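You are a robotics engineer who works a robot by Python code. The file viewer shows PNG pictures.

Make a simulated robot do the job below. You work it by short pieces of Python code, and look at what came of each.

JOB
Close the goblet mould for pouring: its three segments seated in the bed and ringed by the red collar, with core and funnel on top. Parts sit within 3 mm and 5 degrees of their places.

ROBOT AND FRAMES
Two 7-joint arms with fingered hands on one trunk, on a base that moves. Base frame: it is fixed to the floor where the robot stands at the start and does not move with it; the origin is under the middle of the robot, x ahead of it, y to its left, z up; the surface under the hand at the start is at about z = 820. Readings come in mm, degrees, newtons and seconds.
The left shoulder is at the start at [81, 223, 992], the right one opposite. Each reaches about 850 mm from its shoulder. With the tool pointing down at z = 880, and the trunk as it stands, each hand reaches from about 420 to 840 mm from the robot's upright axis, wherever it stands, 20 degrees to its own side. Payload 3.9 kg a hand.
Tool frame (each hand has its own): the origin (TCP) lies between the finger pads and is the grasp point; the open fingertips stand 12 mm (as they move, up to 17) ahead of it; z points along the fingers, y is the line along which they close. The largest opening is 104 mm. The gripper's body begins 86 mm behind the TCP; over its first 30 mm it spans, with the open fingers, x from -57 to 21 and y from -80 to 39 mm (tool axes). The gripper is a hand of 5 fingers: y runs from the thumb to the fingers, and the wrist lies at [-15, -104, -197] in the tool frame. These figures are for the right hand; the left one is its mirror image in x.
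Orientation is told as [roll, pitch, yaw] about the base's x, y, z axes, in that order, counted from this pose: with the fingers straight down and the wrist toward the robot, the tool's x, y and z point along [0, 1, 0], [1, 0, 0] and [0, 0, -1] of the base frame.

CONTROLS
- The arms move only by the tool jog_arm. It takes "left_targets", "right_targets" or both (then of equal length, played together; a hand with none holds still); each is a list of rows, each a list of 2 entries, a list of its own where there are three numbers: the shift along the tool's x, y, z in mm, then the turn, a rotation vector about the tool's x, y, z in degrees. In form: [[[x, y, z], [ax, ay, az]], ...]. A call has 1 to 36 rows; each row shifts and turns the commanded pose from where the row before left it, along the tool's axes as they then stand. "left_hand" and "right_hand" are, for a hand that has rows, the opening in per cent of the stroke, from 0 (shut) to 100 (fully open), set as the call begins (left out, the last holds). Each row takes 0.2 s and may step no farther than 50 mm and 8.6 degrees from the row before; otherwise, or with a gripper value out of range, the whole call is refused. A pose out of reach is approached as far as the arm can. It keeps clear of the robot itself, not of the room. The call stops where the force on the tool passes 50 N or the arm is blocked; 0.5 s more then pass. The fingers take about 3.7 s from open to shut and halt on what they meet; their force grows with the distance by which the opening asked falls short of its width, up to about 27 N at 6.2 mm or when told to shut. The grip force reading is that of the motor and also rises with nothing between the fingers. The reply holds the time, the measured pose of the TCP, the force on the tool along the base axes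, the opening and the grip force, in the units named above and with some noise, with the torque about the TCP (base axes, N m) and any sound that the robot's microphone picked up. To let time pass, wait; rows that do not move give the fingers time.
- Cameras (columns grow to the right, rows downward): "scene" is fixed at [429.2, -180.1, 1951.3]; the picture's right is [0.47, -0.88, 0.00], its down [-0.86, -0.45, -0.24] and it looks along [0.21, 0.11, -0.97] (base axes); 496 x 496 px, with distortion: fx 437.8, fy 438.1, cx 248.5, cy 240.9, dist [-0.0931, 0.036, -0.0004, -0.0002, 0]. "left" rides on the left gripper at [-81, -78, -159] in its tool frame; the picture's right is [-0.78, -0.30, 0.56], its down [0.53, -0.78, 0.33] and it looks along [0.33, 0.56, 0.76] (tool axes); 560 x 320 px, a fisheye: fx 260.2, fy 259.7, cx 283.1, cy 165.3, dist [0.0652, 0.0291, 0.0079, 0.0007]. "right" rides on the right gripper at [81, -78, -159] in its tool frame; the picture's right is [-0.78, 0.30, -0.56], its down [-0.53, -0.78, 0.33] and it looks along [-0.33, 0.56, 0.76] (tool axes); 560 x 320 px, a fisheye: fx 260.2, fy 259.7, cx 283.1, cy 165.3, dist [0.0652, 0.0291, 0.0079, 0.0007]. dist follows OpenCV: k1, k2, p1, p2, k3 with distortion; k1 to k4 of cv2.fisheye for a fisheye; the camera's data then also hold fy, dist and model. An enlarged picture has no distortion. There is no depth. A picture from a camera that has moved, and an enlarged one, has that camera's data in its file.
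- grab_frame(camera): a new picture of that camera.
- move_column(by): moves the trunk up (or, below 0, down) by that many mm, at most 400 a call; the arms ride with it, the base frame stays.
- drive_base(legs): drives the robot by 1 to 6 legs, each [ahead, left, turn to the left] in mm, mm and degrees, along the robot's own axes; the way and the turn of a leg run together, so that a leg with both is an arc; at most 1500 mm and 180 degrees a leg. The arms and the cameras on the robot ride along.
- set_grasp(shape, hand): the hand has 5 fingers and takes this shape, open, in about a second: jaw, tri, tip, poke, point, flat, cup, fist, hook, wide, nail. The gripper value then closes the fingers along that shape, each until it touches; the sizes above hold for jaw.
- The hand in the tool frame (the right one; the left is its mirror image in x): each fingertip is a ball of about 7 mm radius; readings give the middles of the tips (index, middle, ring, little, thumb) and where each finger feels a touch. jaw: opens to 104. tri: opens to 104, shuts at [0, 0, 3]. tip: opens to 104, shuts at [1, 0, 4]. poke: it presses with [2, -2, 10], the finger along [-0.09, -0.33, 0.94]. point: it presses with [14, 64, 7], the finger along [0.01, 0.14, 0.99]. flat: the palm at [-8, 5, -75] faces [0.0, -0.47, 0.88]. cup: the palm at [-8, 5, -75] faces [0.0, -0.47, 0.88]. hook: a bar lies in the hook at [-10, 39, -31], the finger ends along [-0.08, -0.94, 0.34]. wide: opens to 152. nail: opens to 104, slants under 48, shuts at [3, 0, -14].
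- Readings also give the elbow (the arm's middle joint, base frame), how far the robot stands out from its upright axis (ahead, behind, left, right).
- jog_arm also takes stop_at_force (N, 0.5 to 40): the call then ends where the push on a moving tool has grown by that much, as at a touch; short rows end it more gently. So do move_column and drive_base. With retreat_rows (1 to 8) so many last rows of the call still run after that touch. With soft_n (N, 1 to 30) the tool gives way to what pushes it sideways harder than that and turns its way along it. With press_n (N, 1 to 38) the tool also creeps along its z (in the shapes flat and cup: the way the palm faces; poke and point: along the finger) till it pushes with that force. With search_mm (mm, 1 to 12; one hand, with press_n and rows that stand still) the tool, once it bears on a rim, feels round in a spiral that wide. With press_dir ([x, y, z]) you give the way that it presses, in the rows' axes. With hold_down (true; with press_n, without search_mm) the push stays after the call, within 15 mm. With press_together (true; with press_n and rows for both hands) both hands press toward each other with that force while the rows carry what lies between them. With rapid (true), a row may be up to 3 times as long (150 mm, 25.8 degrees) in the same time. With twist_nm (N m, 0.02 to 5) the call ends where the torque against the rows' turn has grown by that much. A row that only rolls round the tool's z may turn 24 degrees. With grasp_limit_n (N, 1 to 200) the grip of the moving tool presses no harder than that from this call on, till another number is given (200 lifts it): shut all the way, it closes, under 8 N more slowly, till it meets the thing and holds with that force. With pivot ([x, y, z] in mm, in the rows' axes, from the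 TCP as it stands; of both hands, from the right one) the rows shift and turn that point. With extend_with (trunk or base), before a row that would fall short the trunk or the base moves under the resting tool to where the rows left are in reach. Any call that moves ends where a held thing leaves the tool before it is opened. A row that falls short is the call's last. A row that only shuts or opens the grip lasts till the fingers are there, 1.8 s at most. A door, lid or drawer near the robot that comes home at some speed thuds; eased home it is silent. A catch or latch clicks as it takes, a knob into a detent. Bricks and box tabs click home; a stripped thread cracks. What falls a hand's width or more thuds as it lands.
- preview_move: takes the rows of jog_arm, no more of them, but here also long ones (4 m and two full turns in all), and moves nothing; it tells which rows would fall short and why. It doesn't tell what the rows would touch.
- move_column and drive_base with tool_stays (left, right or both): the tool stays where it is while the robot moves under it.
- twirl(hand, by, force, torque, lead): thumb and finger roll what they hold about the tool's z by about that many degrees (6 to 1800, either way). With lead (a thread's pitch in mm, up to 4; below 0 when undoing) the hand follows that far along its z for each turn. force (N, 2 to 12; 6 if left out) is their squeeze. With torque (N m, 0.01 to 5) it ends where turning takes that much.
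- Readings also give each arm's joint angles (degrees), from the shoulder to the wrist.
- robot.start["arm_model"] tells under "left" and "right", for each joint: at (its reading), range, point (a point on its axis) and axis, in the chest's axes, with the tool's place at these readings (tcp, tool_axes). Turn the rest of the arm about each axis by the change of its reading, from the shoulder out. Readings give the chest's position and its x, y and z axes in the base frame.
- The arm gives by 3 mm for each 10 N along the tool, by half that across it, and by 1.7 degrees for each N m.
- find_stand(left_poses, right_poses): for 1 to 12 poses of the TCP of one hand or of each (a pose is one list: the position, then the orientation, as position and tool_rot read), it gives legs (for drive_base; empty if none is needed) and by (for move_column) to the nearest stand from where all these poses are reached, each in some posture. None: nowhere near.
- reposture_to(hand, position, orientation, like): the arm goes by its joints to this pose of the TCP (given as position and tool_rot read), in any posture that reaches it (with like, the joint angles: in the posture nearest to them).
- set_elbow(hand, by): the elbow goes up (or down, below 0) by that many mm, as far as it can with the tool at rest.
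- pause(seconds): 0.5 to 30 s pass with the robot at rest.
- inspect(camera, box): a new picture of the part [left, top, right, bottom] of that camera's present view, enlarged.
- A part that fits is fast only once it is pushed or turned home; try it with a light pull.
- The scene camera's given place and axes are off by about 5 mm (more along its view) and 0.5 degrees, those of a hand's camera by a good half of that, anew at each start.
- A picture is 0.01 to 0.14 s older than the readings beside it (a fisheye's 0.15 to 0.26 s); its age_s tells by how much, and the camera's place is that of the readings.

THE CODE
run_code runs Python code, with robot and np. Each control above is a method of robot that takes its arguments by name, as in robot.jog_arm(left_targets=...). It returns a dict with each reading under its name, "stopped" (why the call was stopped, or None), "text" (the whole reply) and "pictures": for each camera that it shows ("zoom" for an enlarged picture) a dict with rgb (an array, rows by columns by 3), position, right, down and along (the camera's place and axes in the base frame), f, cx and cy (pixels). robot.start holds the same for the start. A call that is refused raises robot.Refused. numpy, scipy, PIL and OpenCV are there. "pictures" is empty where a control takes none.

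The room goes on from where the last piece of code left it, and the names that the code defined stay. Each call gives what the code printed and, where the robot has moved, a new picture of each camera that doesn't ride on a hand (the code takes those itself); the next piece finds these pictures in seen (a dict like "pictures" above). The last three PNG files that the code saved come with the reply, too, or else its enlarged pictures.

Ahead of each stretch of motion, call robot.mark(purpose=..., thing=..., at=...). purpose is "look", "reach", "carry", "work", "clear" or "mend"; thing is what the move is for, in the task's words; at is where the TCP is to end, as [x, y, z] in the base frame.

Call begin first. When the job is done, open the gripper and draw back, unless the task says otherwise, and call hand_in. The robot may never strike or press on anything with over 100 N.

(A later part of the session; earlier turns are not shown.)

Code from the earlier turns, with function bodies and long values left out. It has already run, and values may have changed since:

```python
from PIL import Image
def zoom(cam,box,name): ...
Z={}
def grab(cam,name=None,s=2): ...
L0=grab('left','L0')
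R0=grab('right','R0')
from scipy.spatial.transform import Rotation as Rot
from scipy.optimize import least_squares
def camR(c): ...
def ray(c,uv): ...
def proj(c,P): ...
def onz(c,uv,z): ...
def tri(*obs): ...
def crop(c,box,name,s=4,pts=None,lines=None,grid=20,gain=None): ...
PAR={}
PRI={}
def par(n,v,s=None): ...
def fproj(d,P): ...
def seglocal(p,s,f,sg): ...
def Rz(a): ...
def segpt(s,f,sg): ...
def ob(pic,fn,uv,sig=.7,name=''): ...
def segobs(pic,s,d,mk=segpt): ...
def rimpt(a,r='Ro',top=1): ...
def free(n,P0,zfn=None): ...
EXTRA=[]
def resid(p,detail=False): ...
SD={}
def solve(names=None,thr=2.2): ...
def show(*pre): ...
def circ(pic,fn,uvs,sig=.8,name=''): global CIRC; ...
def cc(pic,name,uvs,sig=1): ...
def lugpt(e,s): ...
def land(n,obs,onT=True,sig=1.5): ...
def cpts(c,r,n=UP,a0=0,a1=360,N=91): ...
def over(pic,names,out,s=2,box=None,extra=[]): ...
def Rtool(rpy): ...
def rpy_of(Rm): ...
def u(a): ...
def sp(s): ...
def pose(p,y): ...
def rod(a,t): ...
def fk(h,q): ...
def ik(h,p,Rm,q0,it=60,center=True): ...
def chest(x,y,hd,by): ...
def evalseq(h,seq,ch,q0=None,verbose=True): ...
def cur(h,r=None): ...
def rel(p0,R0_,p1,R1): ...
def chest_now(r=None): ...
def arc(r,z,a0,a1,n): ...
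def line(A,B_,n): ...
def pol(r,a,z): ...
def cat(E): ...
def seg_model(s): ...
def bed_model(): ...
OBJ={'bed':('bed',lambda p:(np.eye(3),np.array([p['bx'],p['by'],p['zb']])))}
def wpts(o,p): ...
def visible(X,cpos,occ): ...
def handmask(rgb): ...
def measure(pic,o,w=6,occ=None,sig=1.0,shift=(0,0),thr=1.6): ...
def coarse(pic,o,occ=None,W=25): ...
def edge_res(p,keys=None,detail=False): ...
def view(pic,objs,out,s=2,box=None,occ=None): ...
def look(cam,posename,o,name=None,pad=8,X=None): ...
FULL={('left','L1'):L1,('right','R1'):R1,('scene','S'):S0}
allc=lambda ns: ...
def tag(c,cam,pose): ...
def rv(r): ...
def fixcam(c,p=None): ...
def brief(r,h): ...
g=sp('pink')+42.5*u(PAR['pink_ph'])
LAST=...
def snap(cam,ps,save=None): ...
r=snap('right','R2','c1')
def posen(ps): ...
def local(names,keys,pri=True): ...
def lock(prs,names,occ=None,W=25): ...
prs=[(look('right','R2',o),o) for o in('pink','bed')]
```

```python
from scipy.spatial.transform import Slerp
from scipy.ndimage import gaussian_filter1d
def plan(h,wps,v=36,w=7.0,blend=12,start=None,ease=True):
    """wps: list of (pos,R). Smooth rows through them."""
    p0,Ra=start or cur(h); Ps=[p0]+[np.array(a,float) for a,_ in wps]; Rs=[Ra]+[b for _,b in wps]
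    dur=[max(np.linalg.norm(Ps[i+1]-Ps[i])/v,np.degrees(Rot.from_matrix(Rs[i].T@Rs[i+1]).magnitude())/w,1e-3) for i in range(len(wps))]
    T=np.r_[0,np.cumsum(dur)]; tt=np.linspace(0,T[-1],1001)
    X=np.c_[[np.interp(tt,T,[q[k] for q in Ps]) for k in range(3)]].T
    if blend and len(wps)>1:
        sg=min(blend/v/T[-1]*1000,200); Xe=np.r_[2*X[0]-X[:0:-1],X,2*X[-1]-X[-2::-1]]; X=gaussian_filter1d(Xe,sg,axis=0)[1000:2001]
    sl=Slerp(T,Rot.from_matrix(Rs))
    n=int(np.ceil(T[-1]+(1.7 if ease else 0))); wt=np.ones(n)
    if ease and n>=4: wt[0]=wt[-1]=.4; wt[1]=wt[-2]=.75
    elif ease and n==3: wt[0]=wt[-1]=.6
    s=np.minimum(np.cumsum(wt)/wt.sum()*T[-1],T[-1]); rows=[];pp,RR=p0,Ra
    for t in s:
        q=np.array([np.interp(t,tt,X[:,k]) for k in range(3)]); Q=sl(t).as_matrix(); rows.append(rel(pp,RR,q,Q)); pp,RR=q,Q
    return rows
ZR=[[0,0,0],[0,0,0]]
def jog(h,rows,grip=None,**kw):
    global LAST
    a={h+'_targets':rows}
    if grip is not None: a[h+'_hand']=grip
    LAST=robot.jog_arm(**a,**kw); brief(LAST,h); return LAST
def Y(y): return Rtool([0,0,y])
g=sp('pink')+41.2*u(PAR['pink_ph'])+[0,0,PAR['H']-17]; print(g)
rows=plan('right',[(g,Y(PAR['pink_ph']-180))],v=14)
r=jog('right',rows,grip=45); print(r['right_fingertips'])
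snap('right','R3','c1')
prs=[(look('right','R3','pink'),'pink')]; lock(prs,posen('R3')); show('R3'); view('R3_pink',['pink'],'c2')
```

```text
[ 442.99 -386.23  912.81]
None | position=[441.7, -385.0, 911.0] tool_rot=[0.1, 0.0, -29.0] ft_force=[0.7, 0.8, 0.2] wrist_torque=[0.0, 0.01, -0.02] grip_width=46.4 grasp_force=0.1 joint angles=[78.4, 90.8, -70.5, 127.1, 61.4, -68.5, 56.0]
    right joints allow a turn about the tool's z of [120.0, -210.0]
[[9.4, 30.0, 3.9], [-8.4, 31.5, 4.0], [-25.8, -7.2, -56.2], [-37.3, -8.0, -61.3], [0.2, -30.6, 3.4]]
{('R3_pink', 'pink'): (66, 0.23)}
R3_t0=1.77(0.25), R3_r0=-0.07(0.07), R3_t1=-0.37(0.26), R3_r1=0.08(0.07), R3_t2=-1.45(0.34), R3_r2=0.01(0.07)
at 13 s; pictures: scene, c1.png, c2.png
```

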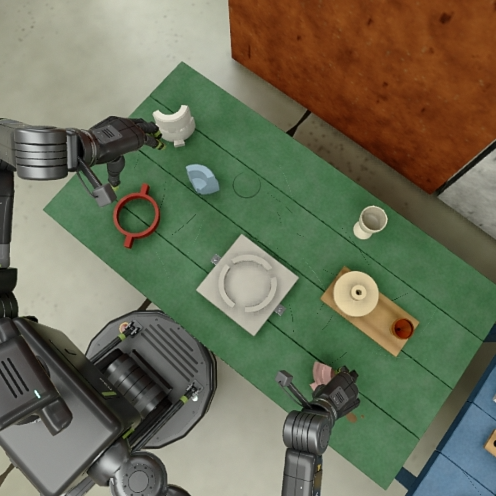

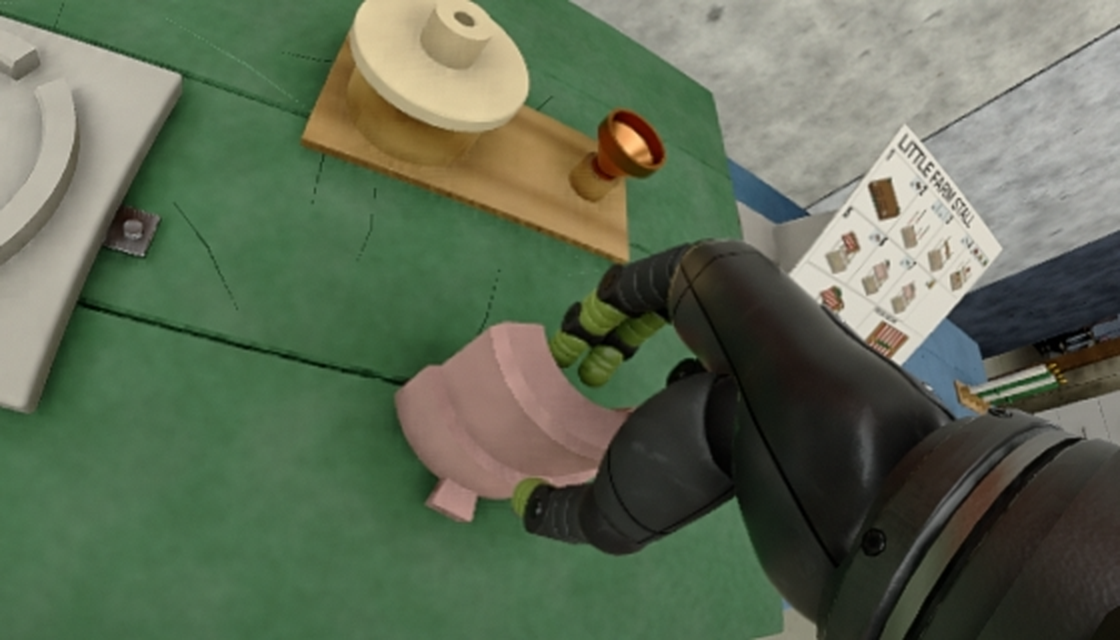

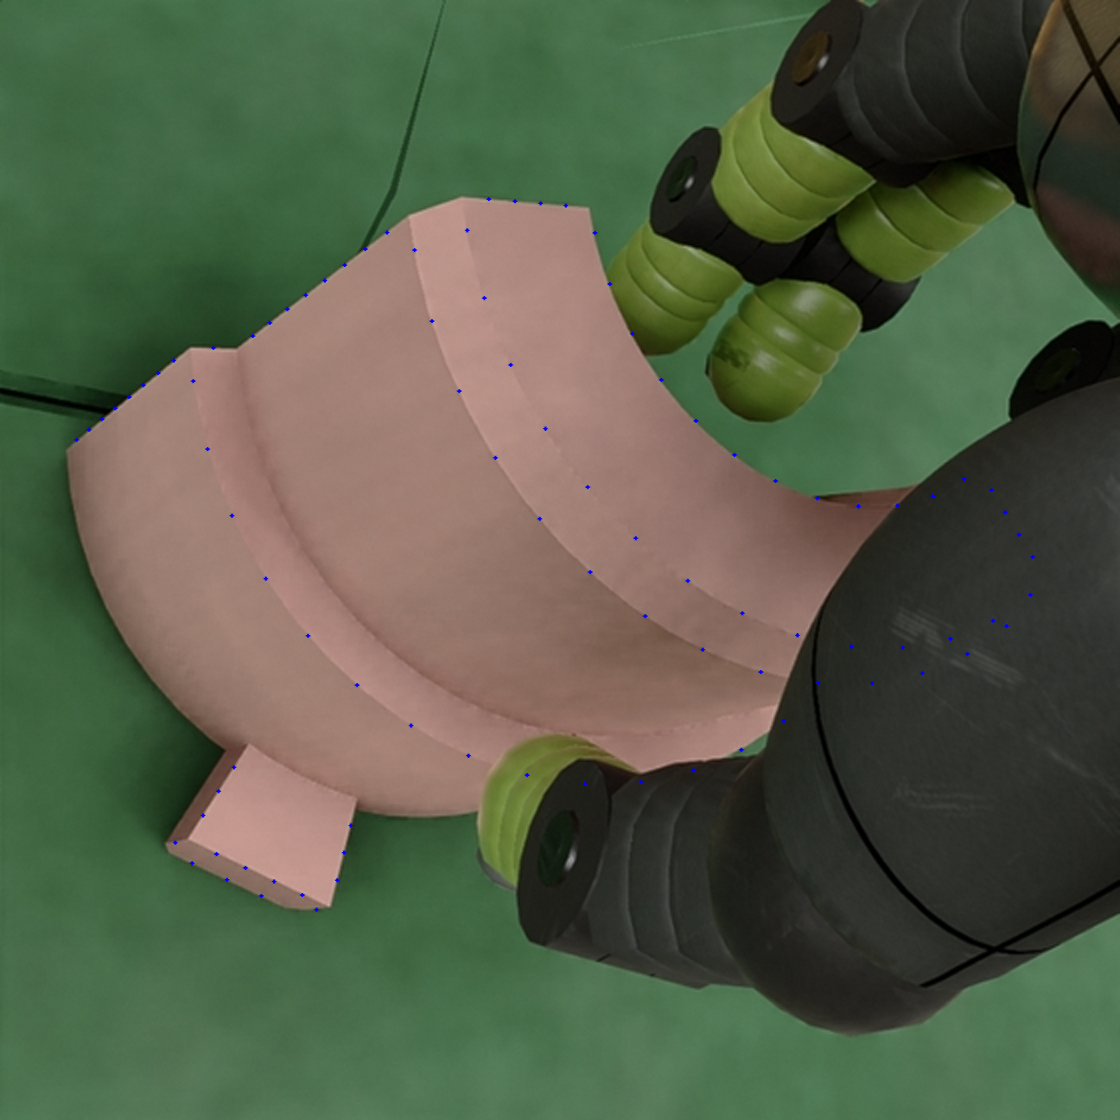

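```python
MOUNT={}
for h,c in (('left',L0),('right',R0)):
    p,Rm=cur(h,robot.start); MOUNT[h]=(Rm.T@(c['position']-p),Rm.T@c['R']); print(MOUNT[h])
def toolof(c):
    t,Rc=MOUNT[c['cam']]; Rm=c['R']@Rc.T; return c['position']-Rm@t,Rm
for ps in('R1','R2','R3'):
    p,Rm=toolof(FULL[('right',ps)]); print(ps,p,rpy_of(Rm))
for i in range(4):
    c=tag(robot.grab_frame(camera='right')['pictures']['right'],'right','R3'); p,Rm=toolof(c); print(p,rpy_of(Rm),c['age_s'])
c=Z['R3_pink']; p,Rm=toolof(c); print(p,rpy_of(Rm))
def tipview(pic,r,h,out,box=None,s=2):
    c=Z[pic]; p,Rm=toolof(c); P0=dict(PAR); P0.update({n:0 for n in posen(c['pose'])}); d=fixcam(c,P0); ls=[]
    for t in r[h+'_fingertips']:
        X=p+Rm@t; n=X-d['position']; n/=np.linalg.norm(n); ls.append(fproj(d,cpts(X,7,n)))
    crop(d,box or(0,0,560,560),out,s,lines=ls,grid=0)
tipview('R3_pink',LAST,'right','c1')
look('right','R3','fun',X=allc(['fun_o','fh'])); over('R3_fun',['fun_o','fun_ob','fh'],'c2')
look('right','R3','core',X=allc(['core_top','knob_top','holder'])); over('R3_core',['core_top','core_bot','knob_top','knob_bot','hole','holder'],'c3')
look('right','R3','bed')
```

```text
(array([ -81.07,  -80.05, -157.28]), array([[-0.77,  0.54,  0.34],
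       [-0.3 , -0.78,  0.56],
       [ 0.56,  0.33,  0.76]]))
(array([  79.3 ,  -78.28, -160.16]), array([[-0.78, -0.53, -0.33],
       [ 0.3 , -0.78,  0.55],
       [-0.56,  0.33,  0.76]]))
R1 [ 505.32 -239.56 1162.76] [ -0.11  -0.05 -14.66]
R2 [ 440.92 -384.76 1000.18] [  0.15  -0.04 -28.95]
R3 [ 443.96 -383.45  913.01] [  0.12  -0.02 -28.99]
[ 443.96 -383.45  913.01] [  0.12  -0.02 -28.99] 0.241
[ 443.96 -383.45  913.01] [  0.12  -0.02 -28.99] 0.241
[ 443.96 -383.45  913.01] [  0.12  -0.02 -28.99] 0.241
[ 443.96 -383.45  913.01] [  0.12  -0.02 -28.99] 0.241
[ 443.96 -383.45  913.01] [  0.12  -0.02 -28.99]
at 13 s; pictures: c1.png, c2.png, c3.png
```

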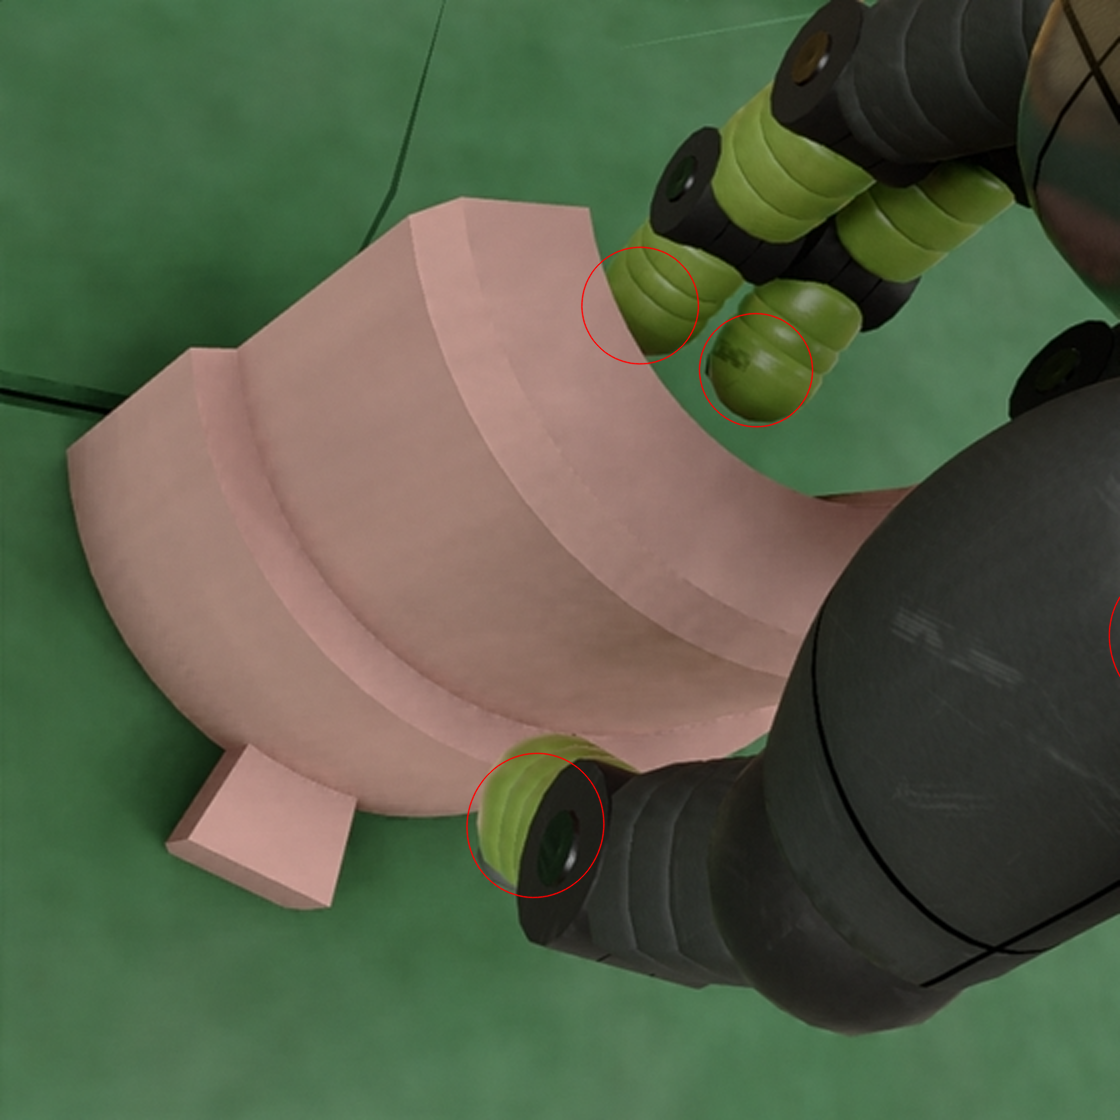

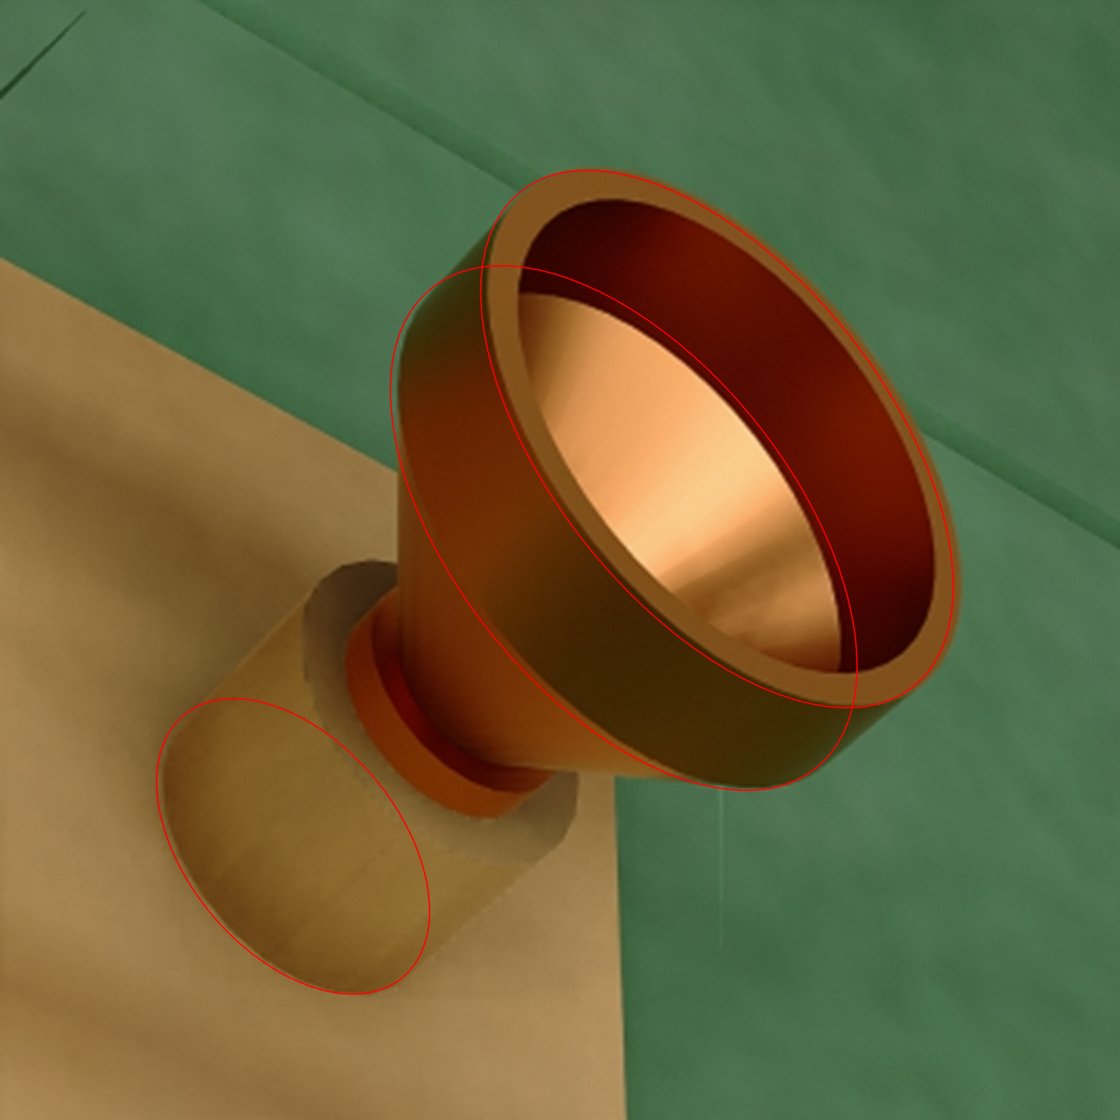

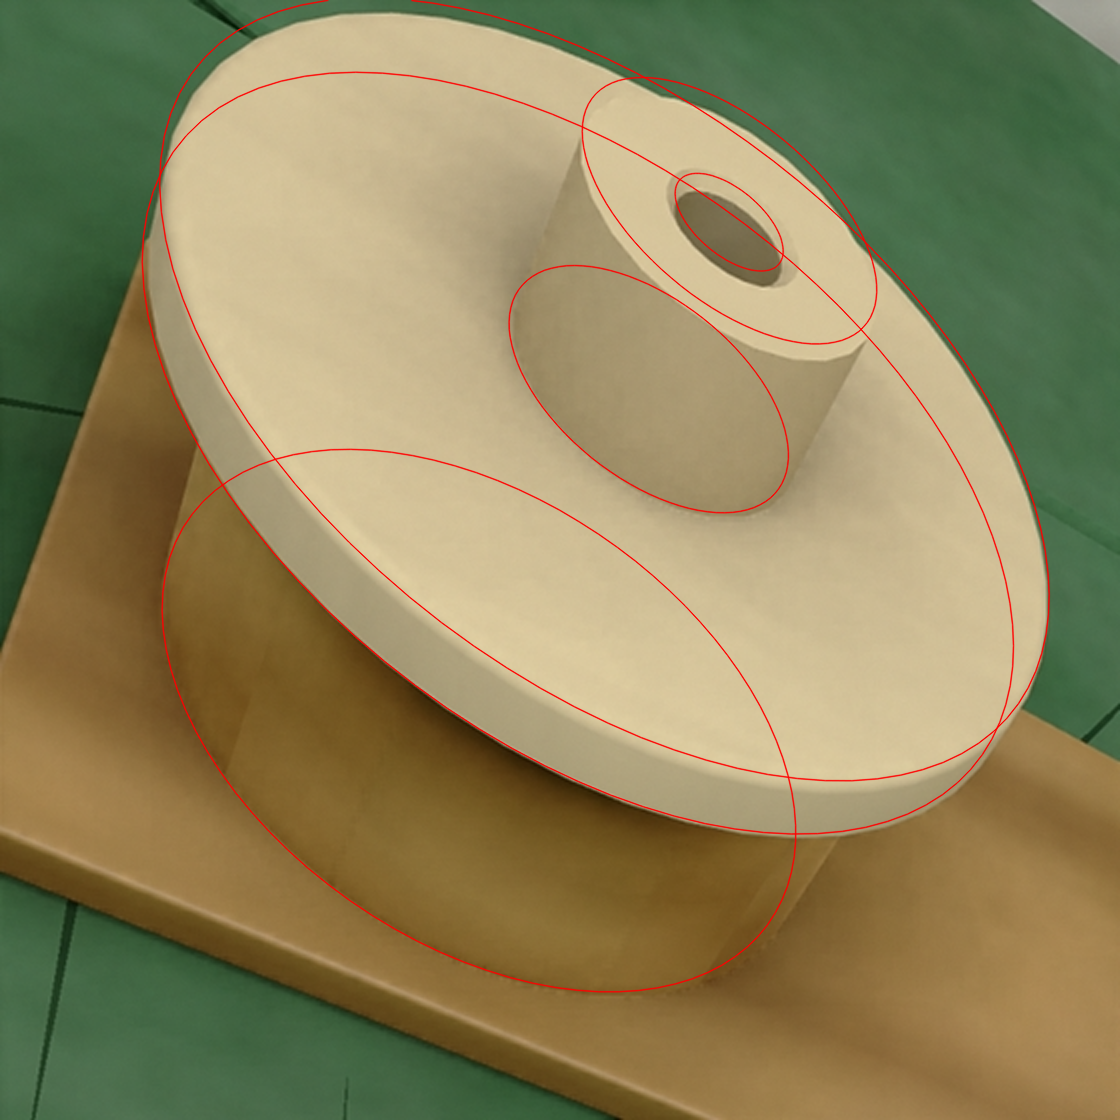

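```python
lock([('R3_pink','pink'),('R3_bed','bed')],posen('R3'))
solve(); show('zt','zb','bx','by','pink','right','R1','R2','R3','H','r_')
def realtool(c,p=None):
    """tool pose consistent with the fitted camera pose of this picture"""
    p=p or PAR; d=fixcam(c,p); h=c['cam']; t,Rc=MOUNT[h]
    tt=t+Rc@[p[f'{h}_t{i}'] for i in range(3)]; RR=Rc@rv([p[f'{h}_r{i}'] for i in range(3)])
    Rm=d['Rf']@RR.T; return d['position']-Rm@tt,Rm
p,Rm=realtool(Z['R3_pink']); g=sp('pink')+41.2*u(PAR['pink_ph'])+[0,0,PAR['H']]
print(p,rpy_of(Rm),'wall top in tool',Rm.T@(g-p))
```

```text
{('R3_pink', 'pink'): (66, 0.13), ('R3_bed', 'bed'): (55, 0.09)}
cost 281.5 n 2246
  big Rcollar col_ob [ 0.32  0.92 -4.18]
right_t0=-1.00(1.62), right_r0=0.13(0.10), right_t1=-1.70(1.52), right_r1=0.01(0.08), right_t2=-2.12(2.24), right_r2=0.26(0.12), zt=815.80(2.73), r_in=33.61(0.11), r_top=49.23(0.16), r_up=52.25(0.17), r_low=58.28(0.19), H=110.81(0.38), Hc=104.75(0.37), Hs=55.61(0.25), Hb=1.57(0.53), r_tab=73.48(0.24), Ht=12.50(0.21), r_k=28.07(0.12), Hk=70.68(0.31), r_s=7.00(0.07), Hs1=50.63(0.29), Hs0=16.35(0.41), pink_x=480.47(1.86), pink_y=-408.55(1.92), pink_ph=150.99(0.16), pink_h=59.61(0.08), pink_th=9.04(0.05), pink_to=0.08(0.17), bx=571.45(1.80), by=-107.34(1.64), zb=832.10(2.69), zboard=822.66(2.91), R1_t0=-0.45(0.46), R1_r0=-0.07(0.07), R1_t1=-0.73(0.53), R1_r1=-0.02(0.07), R1_t2=0.40(0.53), R1_r2=0.03(0.06), R2_t0=-0.12(0.44), R2_r0=0.02(0.07), R2_t1=0.34(0.42), R2_r1=0.07(0.07), R2_t2=0.88(0.51), R2_r2=0.04(0.06), R3_t0=1.40(0.50), R3_r0=0.04(0.07), R3_t1=0.18(0.43), R3_r1=0.01(0.08), R3_t2=-0.84(0.62), R3_r2=0.00(0.06)
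[ 443.47 -384.18  914.41] [  0.12  -0.06 -28.97] wall top in tool [ -3.35   2.99 -12.2 ]
at 13 s; pictures: none, as the robot has not moved
```

```python
MOUNT['right']=(np.array([81,-78,-159.]),MOUNT['right'][1]); MOUNT['left']=(np.array([-81,-78,-159.]),MOUNT['left'][1])
def tag(c,cam,pose):
    c['cam']=cam; c['pose']=pose; c['R']=camR(c)
    if cam!='scene':
        for i in range(3): par(f'{pose}_t{i}',0,1.); par(f'{pose}_r{i}',0,.11)
    return c
for c in Z.values(): tag(c,c['cam'],c['pose'])
FULL[('left','L0')]=L0;FULL[('right','R0')]=R0
TOBS=[('left','L0',[452.8,168.2,1104.7],1),('right','R0',[441.2,-243.7,1061.3],1),('left','L1',[621.45,152.95,1204.1],.7),('right','R1',[505.9,-239.4,1162.4],1),
 ('right','R2',[441.3,-387.1,1000.3],1),('right','R2',[440.31,-386.54,1000],.6),('right','R3',[441.7,-385,911],1),('right','R3',[442,-385.7,912.5],.6)]
TIPS=[('R3_pink',[-8.4,31.5,4.0],(381,183),2.5),('R3_pink',[9.4,30,3.9],(325,150),4),('R3_pink',[.2,-30.6,3.4],(272,411),5)]
def tool_res(p):
    o=[(realtool(FULL[(h,ps)],p)[0]-v)/s for h,ps,v,s in TOBS]
    for pic,t,uv,s in TIPS:
        q,Rm=realtool(Z[pic],p); o.append((fproj(fixcam(Z[pic],p),q+Rm@t)[0]-uv)/s)
    return np.concatenate(o)
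EXTRA[:]=[edge_res,tool_res]
PRI['r_low']=(58,.15); PRI['zt']=(820,4)
solve(); show('zt','zb','bx','by','pink','right','R1','R2','R3','H','r_'); print(tool_res(PAR))
p,Rm=realtool(Z['R3_pink']); g=sp('pink')+41.2*u(PAR['pink_ph'])+[0,0,PAR['H']]
print(p,rpy_of(Rm),'wall top in tool',Rm.T@(g-p))
```

```text
cost 313.2 n 2276
  big Rcollar col_ob [ 0.32  0.88 -4.17]
right_t0=-1.03(0.51), right_r0=0.05(0.09), right_t1=-0.88(0.55), right_r1=0.07(0.08), right_t2=-6.32(1.67), right_r2=0.35(0.11), zt=818.44(1.73), r_in=33.53(0.08), r_top=49.11(0.11), r_up=52.12(0.11), r_low=58.14(0.12), H=110.54(0.28), Hc=104.50(0.28), Hs=55.47(0.21), Hb=1.56(0.52), r_tab=73.30(0.17), Ht=12.46(0.21), r_k=27.99(0.10), Hk=70.51(0.26), r_s=6.98(0.06), Hs1=50.50(0.26), Hs0=16.30(0.40), pink_x=477.92(0.71), pink_y=-405.96(1.13), pink_ph=150.85(0.14), pink_h=59.62(0.08), pink_th=9.04(0.05), pink_to=0.08(0.17), bx=569.45(0.98), by=-105.67(1.04), zb=834.71(1.71), zboard=825.20(2.03), R1_t0=-1.53(0.44), R1_r0=-0.07(0.06), R1_t1=-1.19(0.50), R1_r1=-0.02(0.07), R1_t2=1.68(0.51), R1_r2=0.03(0.06), R2_t0=-0.81(0.40), R2_r0=0.02(0.06), R2_t1=0.57(0.39), R2_r1=0.05(0.07), R2_t2=1.66(0.38), R2_r2=0.05(0.06), R3_t0=0.95(0.40), R3_r0=0.03(0.07), R3_t1=0.38(0.39), R3_r1=-0.05(0.08), R3_t2=-0.05(0.45), R3_r2=0.02(0.06)
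[-1.95 -1.07 -0.46 -1.39 -0.32  0.95  0.32  1.33 -0.24  0.16 -0.84 -0.32 -1.28  0.56 -0.77 -0.49 -0.01 -0.79  0.84 -0.44  3.53  0.91  0.43  3.38
  0.17  0.12 -0.2   0.35  0.36 -0.6 ]
[ 442.54 -385.44  914.53] [  0.18  -0.03 -28.96] wall top in tool [ -0.65  -0.31 -14.46]
at 13 s; pictures: none, as the robot has not moved
```

```python
TOBS[:]=[t for t in TOBS if t[1]!='R3']+[('right','R3',[441.9,-385.5,913],np.array([.6,.6,2.5]))]
CMD={'right':(np.array([442.0,-385.7,912.5]),Y(-29.1)),'left':(np.array([621.4,153,1204.1]),Y(-14.9))}
def cur(h,r=None):
    if r is None: return CMD[h]
    return np.array(r[h+'_position']),Rtool(r[h+'_tool_rot'])
def advance(h,rows):
    p,Rm=CMD[h]
    for t,w in rows: p=p+Rm@t; Rm=Rm@rv(w)
    CMD[h]=(p,Rm)
def jog(h,rows,grip=None,**kw):
    global LAST
    a={h+'_targets':rows}
    if grip is not None: a[h+'_hand']=grip
    LAST=robot.jog_arm(**a,**kw); brief(LAST,h); advance(h,rows); print('    cmd',CMD[h][0],rpy_of(CMD[h][1]),'t',LAST['clock']); return LAST
r=jog('right',[ZR,ZR],grip=0); print(r['right_fingertips'])
snap('right','R4','c1')
def held(name,model,h,c,init):
    """object with a free pose in the world, for one picture set"""
    Rm,t=init
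    for i in range(3): PAR[f'{name}_p{i}']=float(t[i]); PAR[f'{name}_w{i}']=0.
    OBJ[name]=(model,lambda p:(rv([p[f'{name}_w{i}'] for i in range(3)])@Rm,np.array([p[f'{name}_p{i}'] for i in range(3)])))
    return [f'{name}_{a}{i}' for a in 'pw' for i in range(3)]
def opose(o):
    Rm,t=OBJ[o][1](PAR); return t,Rot.from_matrix(Rm).as_euler('xyz',degrees=True)
def intool(o,c):
    Rm,t=OBJ[o][1](PAR); p,Rt=realtool(c); return Rt.T@Rm,Rt.T@(t-p)
nm=held('pink4','pink','right',None,OBJ['pink'][1](PAR))
pic=look('right','R4','pink4'); lock([(pic,'pink4')],nm); print(opose('pink4'),opose('pink'),[round(SD[n],2) for n in nm]); view(pic,['pink4'],'c2')
G=intool('pink4',Z[pic]); print(G)
```

```text
None | position=[442.0, -385.1, 911.5] tool_rot=[0.2, -0.1, -29.0] ft_force=[0.3, 1.2, -0.4] wrist_torque=[-0.01, -0.1, 0.01] grip_width=14.4 grasp_force=18.6 joint angles=[78.4, 90.9, -70.5, 127.1, 61.3, -68.4, 56.0]
    left_mean force [0.07, -0.05, 0.08]
    right_mean force [0.42, 0.24, 0.11]
    right_touch [[8.9, 8.8, 5.2], [-10.9, 10.1, 7.1], None, None, [-0.5, -13.4, 3.3]]
    right joints allow a turn about the tool's z of [120.0, -210.0]
    cmd [ 442.  -385.7  912.5] [  0.    0.  -29.1] t 16.0
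[[7.6, 12.8, 4.3], [-10.1, 13.9, 4.0], [-24.8, -6.5, -64.4], [-37.0, -6.1, -70.2], [0.2, -18.1, 2.4]]
{('R4_pink4', 'pink4'): (62, 0.07)}
(array([ 476.27, -404.68,  818.82]), array([ -0.15,  -0.45, 152.77])) (array([ 477.92, -405.96,  818.44]), array([  0.  ,   0.  , 150.85])) [np.float64(0.14), np.float64(0.28), np.float64(0.51), np.float64(0.11), np.float64(0.11), np.float64(0.21)]
(array([[-0.03, -1.  ,  0.  ],
       [-1.  ,  0.03,  0.01],
       [-0.01, -0.  , -1.  ]]), array([-0.24, 39.61, 93.98]))
at 16 s; pictures: scene, c1.png, c2.png
```

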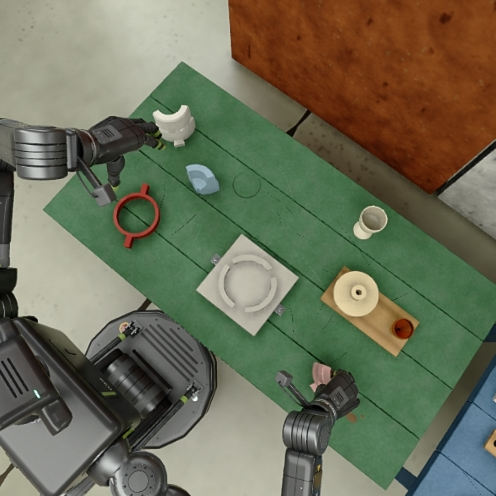

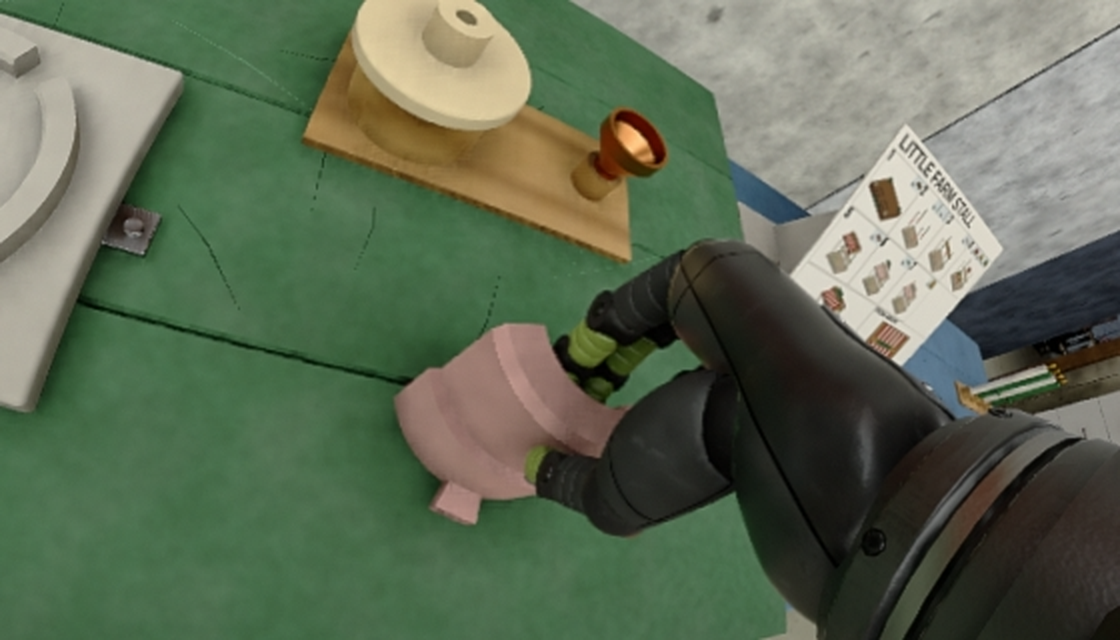

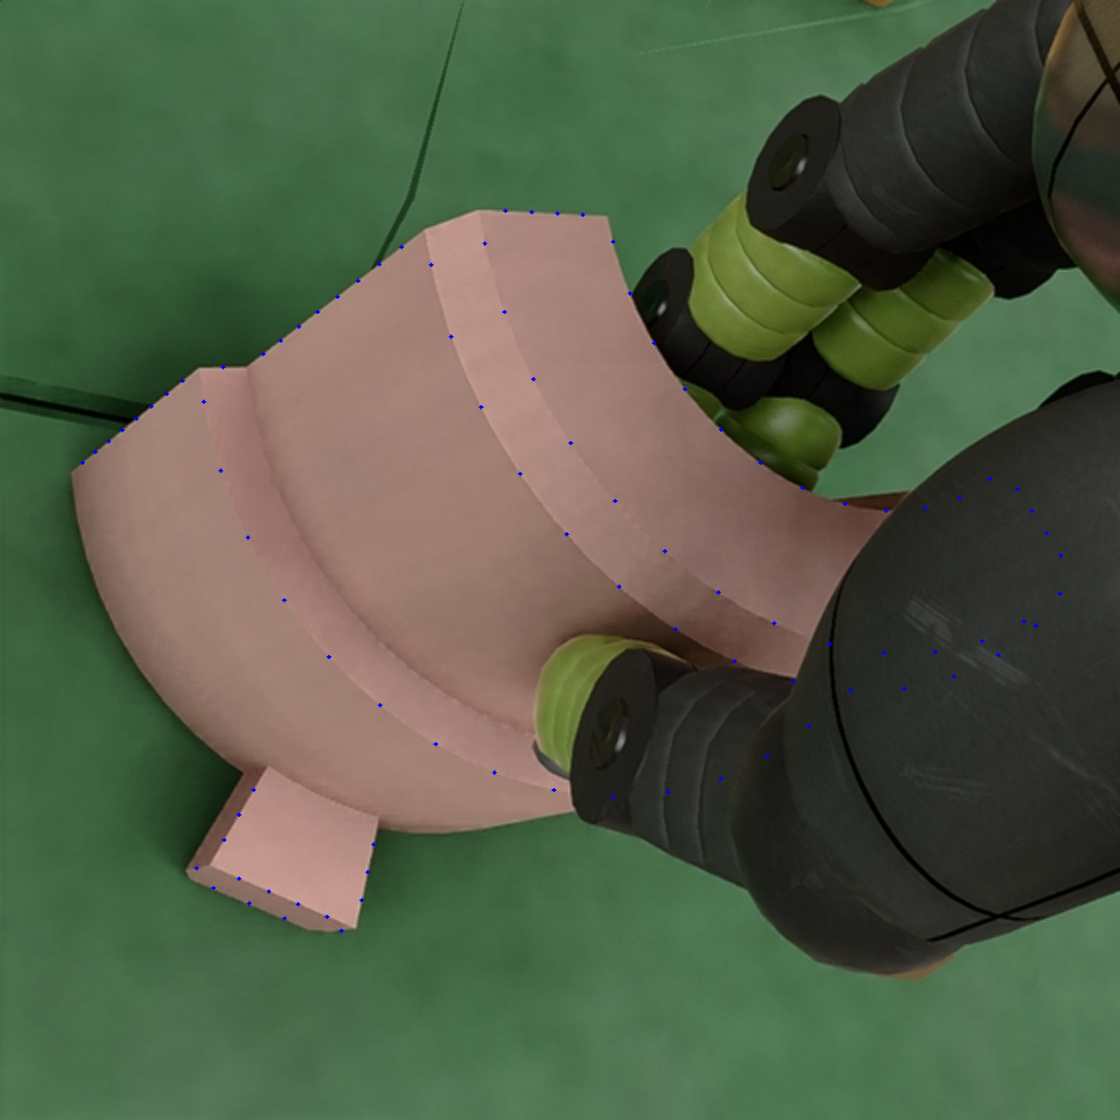

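```python
TAB=dict(white=189.95,blue=69.9,pink=319.95)
def Bc(): return np.array([PAR['bx'],PAR['by'],PAR['zb']])
def toolfor(G,Ro,to):
    Rt=Ro@G[0].T; return to-Rt@G[1],Rt
tp,tR=toolfor(G,Rz(TAB['pink']),Bc())
robot.mark(purpose='carry',thing='pink mould segment',at=[float(x) for x in tp])
p,Rm=CMD['right']
r=jog('right',plan('right',[(p+[0,0,52],Rm)],v=16)); print(r['right_fingertips'])
def track(name,model,h,ps,G,extra=(),occ=None,out=None,W=40):
    c=FULL[(h,ps)]; p,Rt=realtool(c)
    nm=held(name,model,h,None,(Rt@G[0],p+Rt@G[1]))
    pic=look(h,ps,name,pad=14); lock([(pic,name)],nm,occ,W); print(name,*opose(name),'sd',[round(float(SD[n]),2) for n in nm])
    if out: view(pic,[name,*extra],out)
    return intool(name,Z[pic])
snap('right','R5')
G=track('pink5','pink','right','R5',G,out='c1'); print(G)
tp,tR=toolfor(G,Rz(TAB['pink']),Bc()+[0,0,24]); print(tp,rpy_of(tR))
rows=plan('right',[([520,-290,975],Y(50)),(tp+[-3,-8,14],Rz(-12)@tR),(tp,tR)],w=7.5,blend=60); print(len(rows))
print(robot.preview_move(right_targets=rows)['text'])
```

```text
None | position=[443.0, -386.6, 963.0] tool_rot=[0.2, 0.0, -29.0] ft_force=[0.3, -0.9, -2.4] wrist_torque=[0.02, -0.02, -0.05] grip_width=13.0 grasp_force=27.2 joint angles=[83.0, 89.6, -64.1, 125.8, 68.8, -76.7, 51.7]
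    right_touch [[10.1, 10.3, 4.9], [-18.9, 7.0, 8.2], None, None, [2.3, -15.2, 2.4]]
    right joints allow a turn about the tool's z of [50.0, -210.0]
    cmd [ 442.  -385.7  964.5] [  0.    0.  -29.1] t 17.5
[[6.9, 12.4, 5.2], [-15.2, 11.9, 2.7], [-24.3, -4.2, -66.0], [-37.3, -5.0, -70.0], [3.9, -19.5, 2.9]]
{('R5_pink5', 'pink5'): (32, 0.73)}
pink5 [ 471.7  -405.06  872.84] [  1.19  -0.08 151.2 ] sd [0.25, 0.43, 1.4, 0.25, 0.24, 0.36]
(array([[-0.  , -1.  ,  0.02],
       [-1.  ,  0.  ,  0.  ],
       [-0.  , -0.02, -1.  ]]), array([-2.87, 34.83, 91.77]))
[ 595.63 -128.83  950.48] [  1.32  -0.08 139.75]
25
every row is in reach
right fingertips at the last pose, as now bent (base frame): [[581.0, -126.0, 945.0], [597.0, -111.0, 947.0], [616.0, -111.0, 1015.0], [624.0, -103.0, 1019.0], [608.0, -145.0, 947.0]]
at 18 s; pictures: scene, c1.png
```

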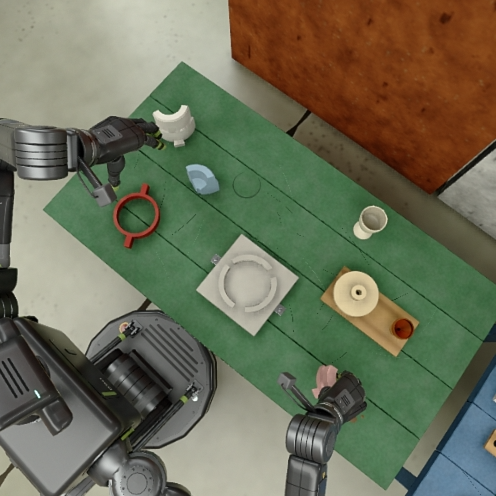

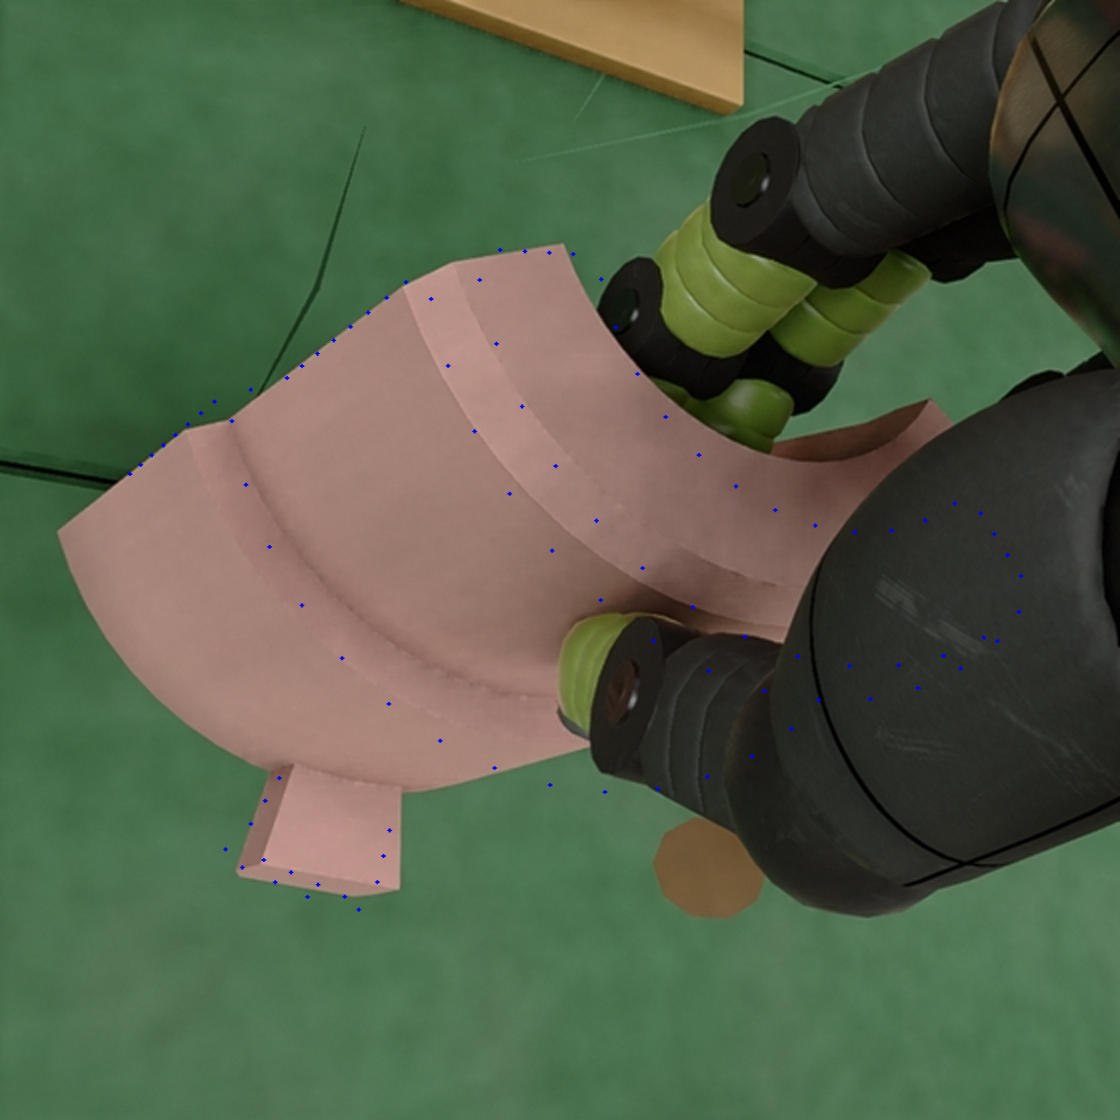

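```python
def initpts(name,s,pic,d,scale=2):
    nm=[f'{name}_{a}{i}' for a in 'pw' for i in range(3)]; c=fixcam(Z[pic])
    Xl=np.array([seglocal(PAR,s,k[:-1],1 if k[-1]=='+' else -1) for k in d]); uv=np.array(list(d.values()))/scale
    def f(x):
        p=dict(PAR);p.update(zip(nm,x)); Rm,t=OBJ[name][1](p); return (fproj(c,Xl@Rm.T+t)-uv).ravel()
    r=least_squares(f,[PAR[n] for n in nm]); PAR.update(zip(nm,map(float,r.x))); print('init rms',r.fun.std()); return nm
nm=initpts('pink5','pink','R5_pink5',{'it-':(563,243),'top-':(456,263),'ch-':(402,288),'si-':(230,420),'so-':(185,430),'bo-':(57,532),'it+':(929,400),'tt-':(262,865),'tt+':(400,889),'tr+':(401,789),'tr-':(293,766)})
lock([('R5_pink5','pink5')],nm,W=3); print(opose('pink5')); view('R5_pink5',['pink5'],'c1')
G=intool('pink5',Z['R5_pink5']); print(G)
for t in LAST['right_fingertips']:
    q=G[0].T@(np.array(t)-G[1]); print(np.hypot(*q[:2]).round(1),np.degrees(np.arctan2(q[1],q[0])).round(1),q[2].round(1))
tp,tR=toolfor(G,Rz(TAB['pink']),Bc()+[0,0,24]); print(tp,rpy_of(tR))
```

```text
init rms 0.7218673170215034
{('R5_pink5', 'pink5'): (65, 0.05)}
(array([ 476.86, -393.35,  868.4 ]), array([ -2.09,  -3.51, 164.11]))
(array([[-0.23, -0.97, -0.02],
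       [-0.97,  0.22,  0.07],
       [-0.06,  0.03, -1.  ]]), array([ 9.86, 33.66, 96.24]))
27.4 -10.5 89.4
36.5 26.6 92.3
57.8 19.4 159.9
66.5 28.3 164.1
59.5 -9.0 89.6
[ 599.95 -132.95  952.62] [ -1.11  -3.89 126.94]
at 18 s; pictures: c1.png
```

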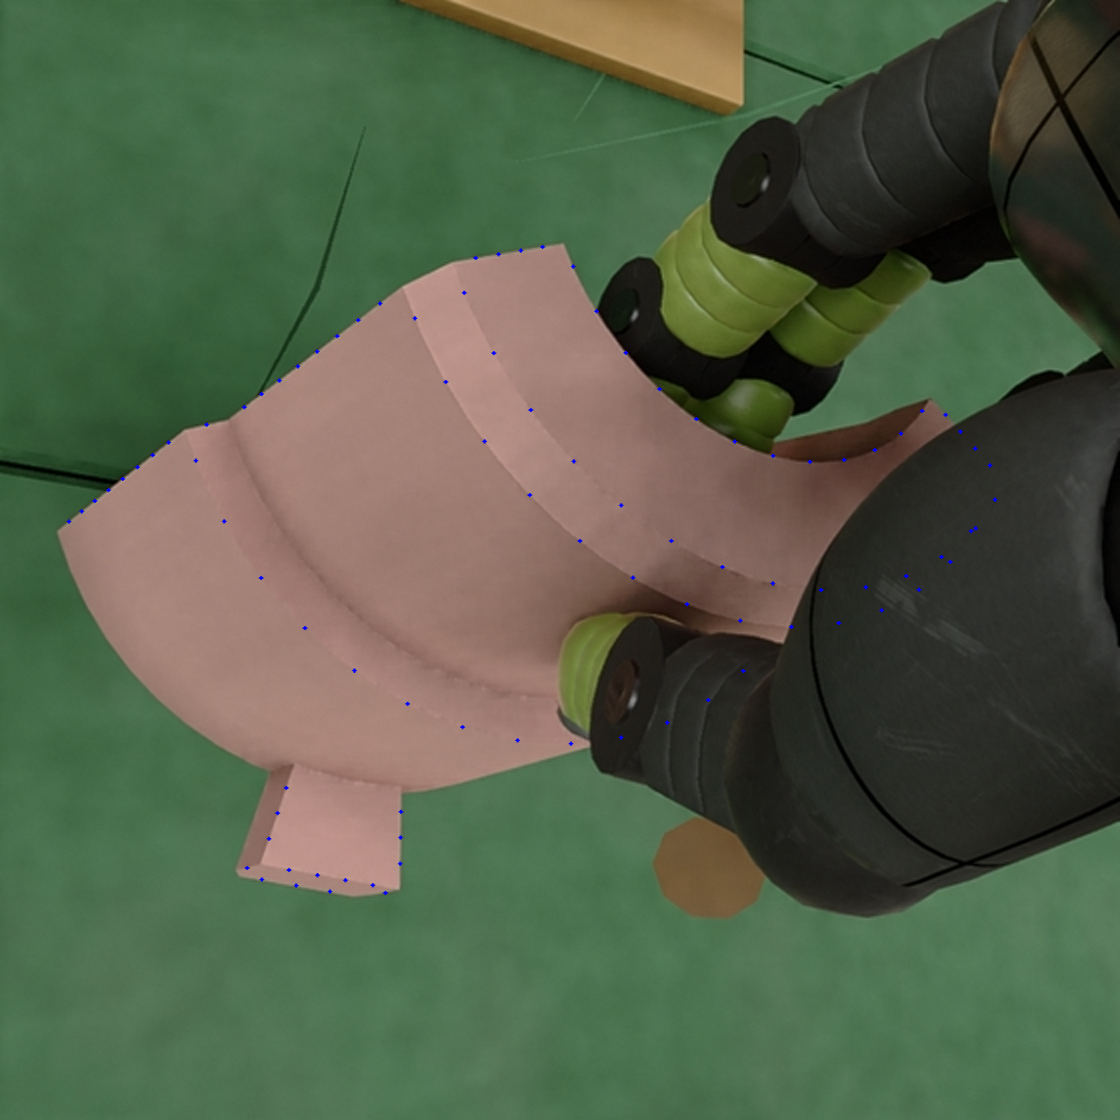

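```python
snap('right','R6','c3')
G6=track('pink6','pink','right','R6',G); print(G6)
tipview('R6_pink6',LAST,'right','c1')
z=zoom('right',[262,135,335,215],'c2')
```

```text
{('R6_pink6', 'pink6'): (61, 0.05)}
pink6 [ 476.77 -393.4   868.43] [ -2.08  -3.52 164.06] sd [0.14, 0.38, 0.53, 0.12, 0.11, 0.23]
(array([[-0.23, -0.97, -0.02],
       [-0.97,  0.22,  0.07],
       [-0.06,  0.03, -1.  ]]), array([ 9.78, 33.61, 96.22]))
at 18 s; pictures: c3.png, c1.png, c2.png
```

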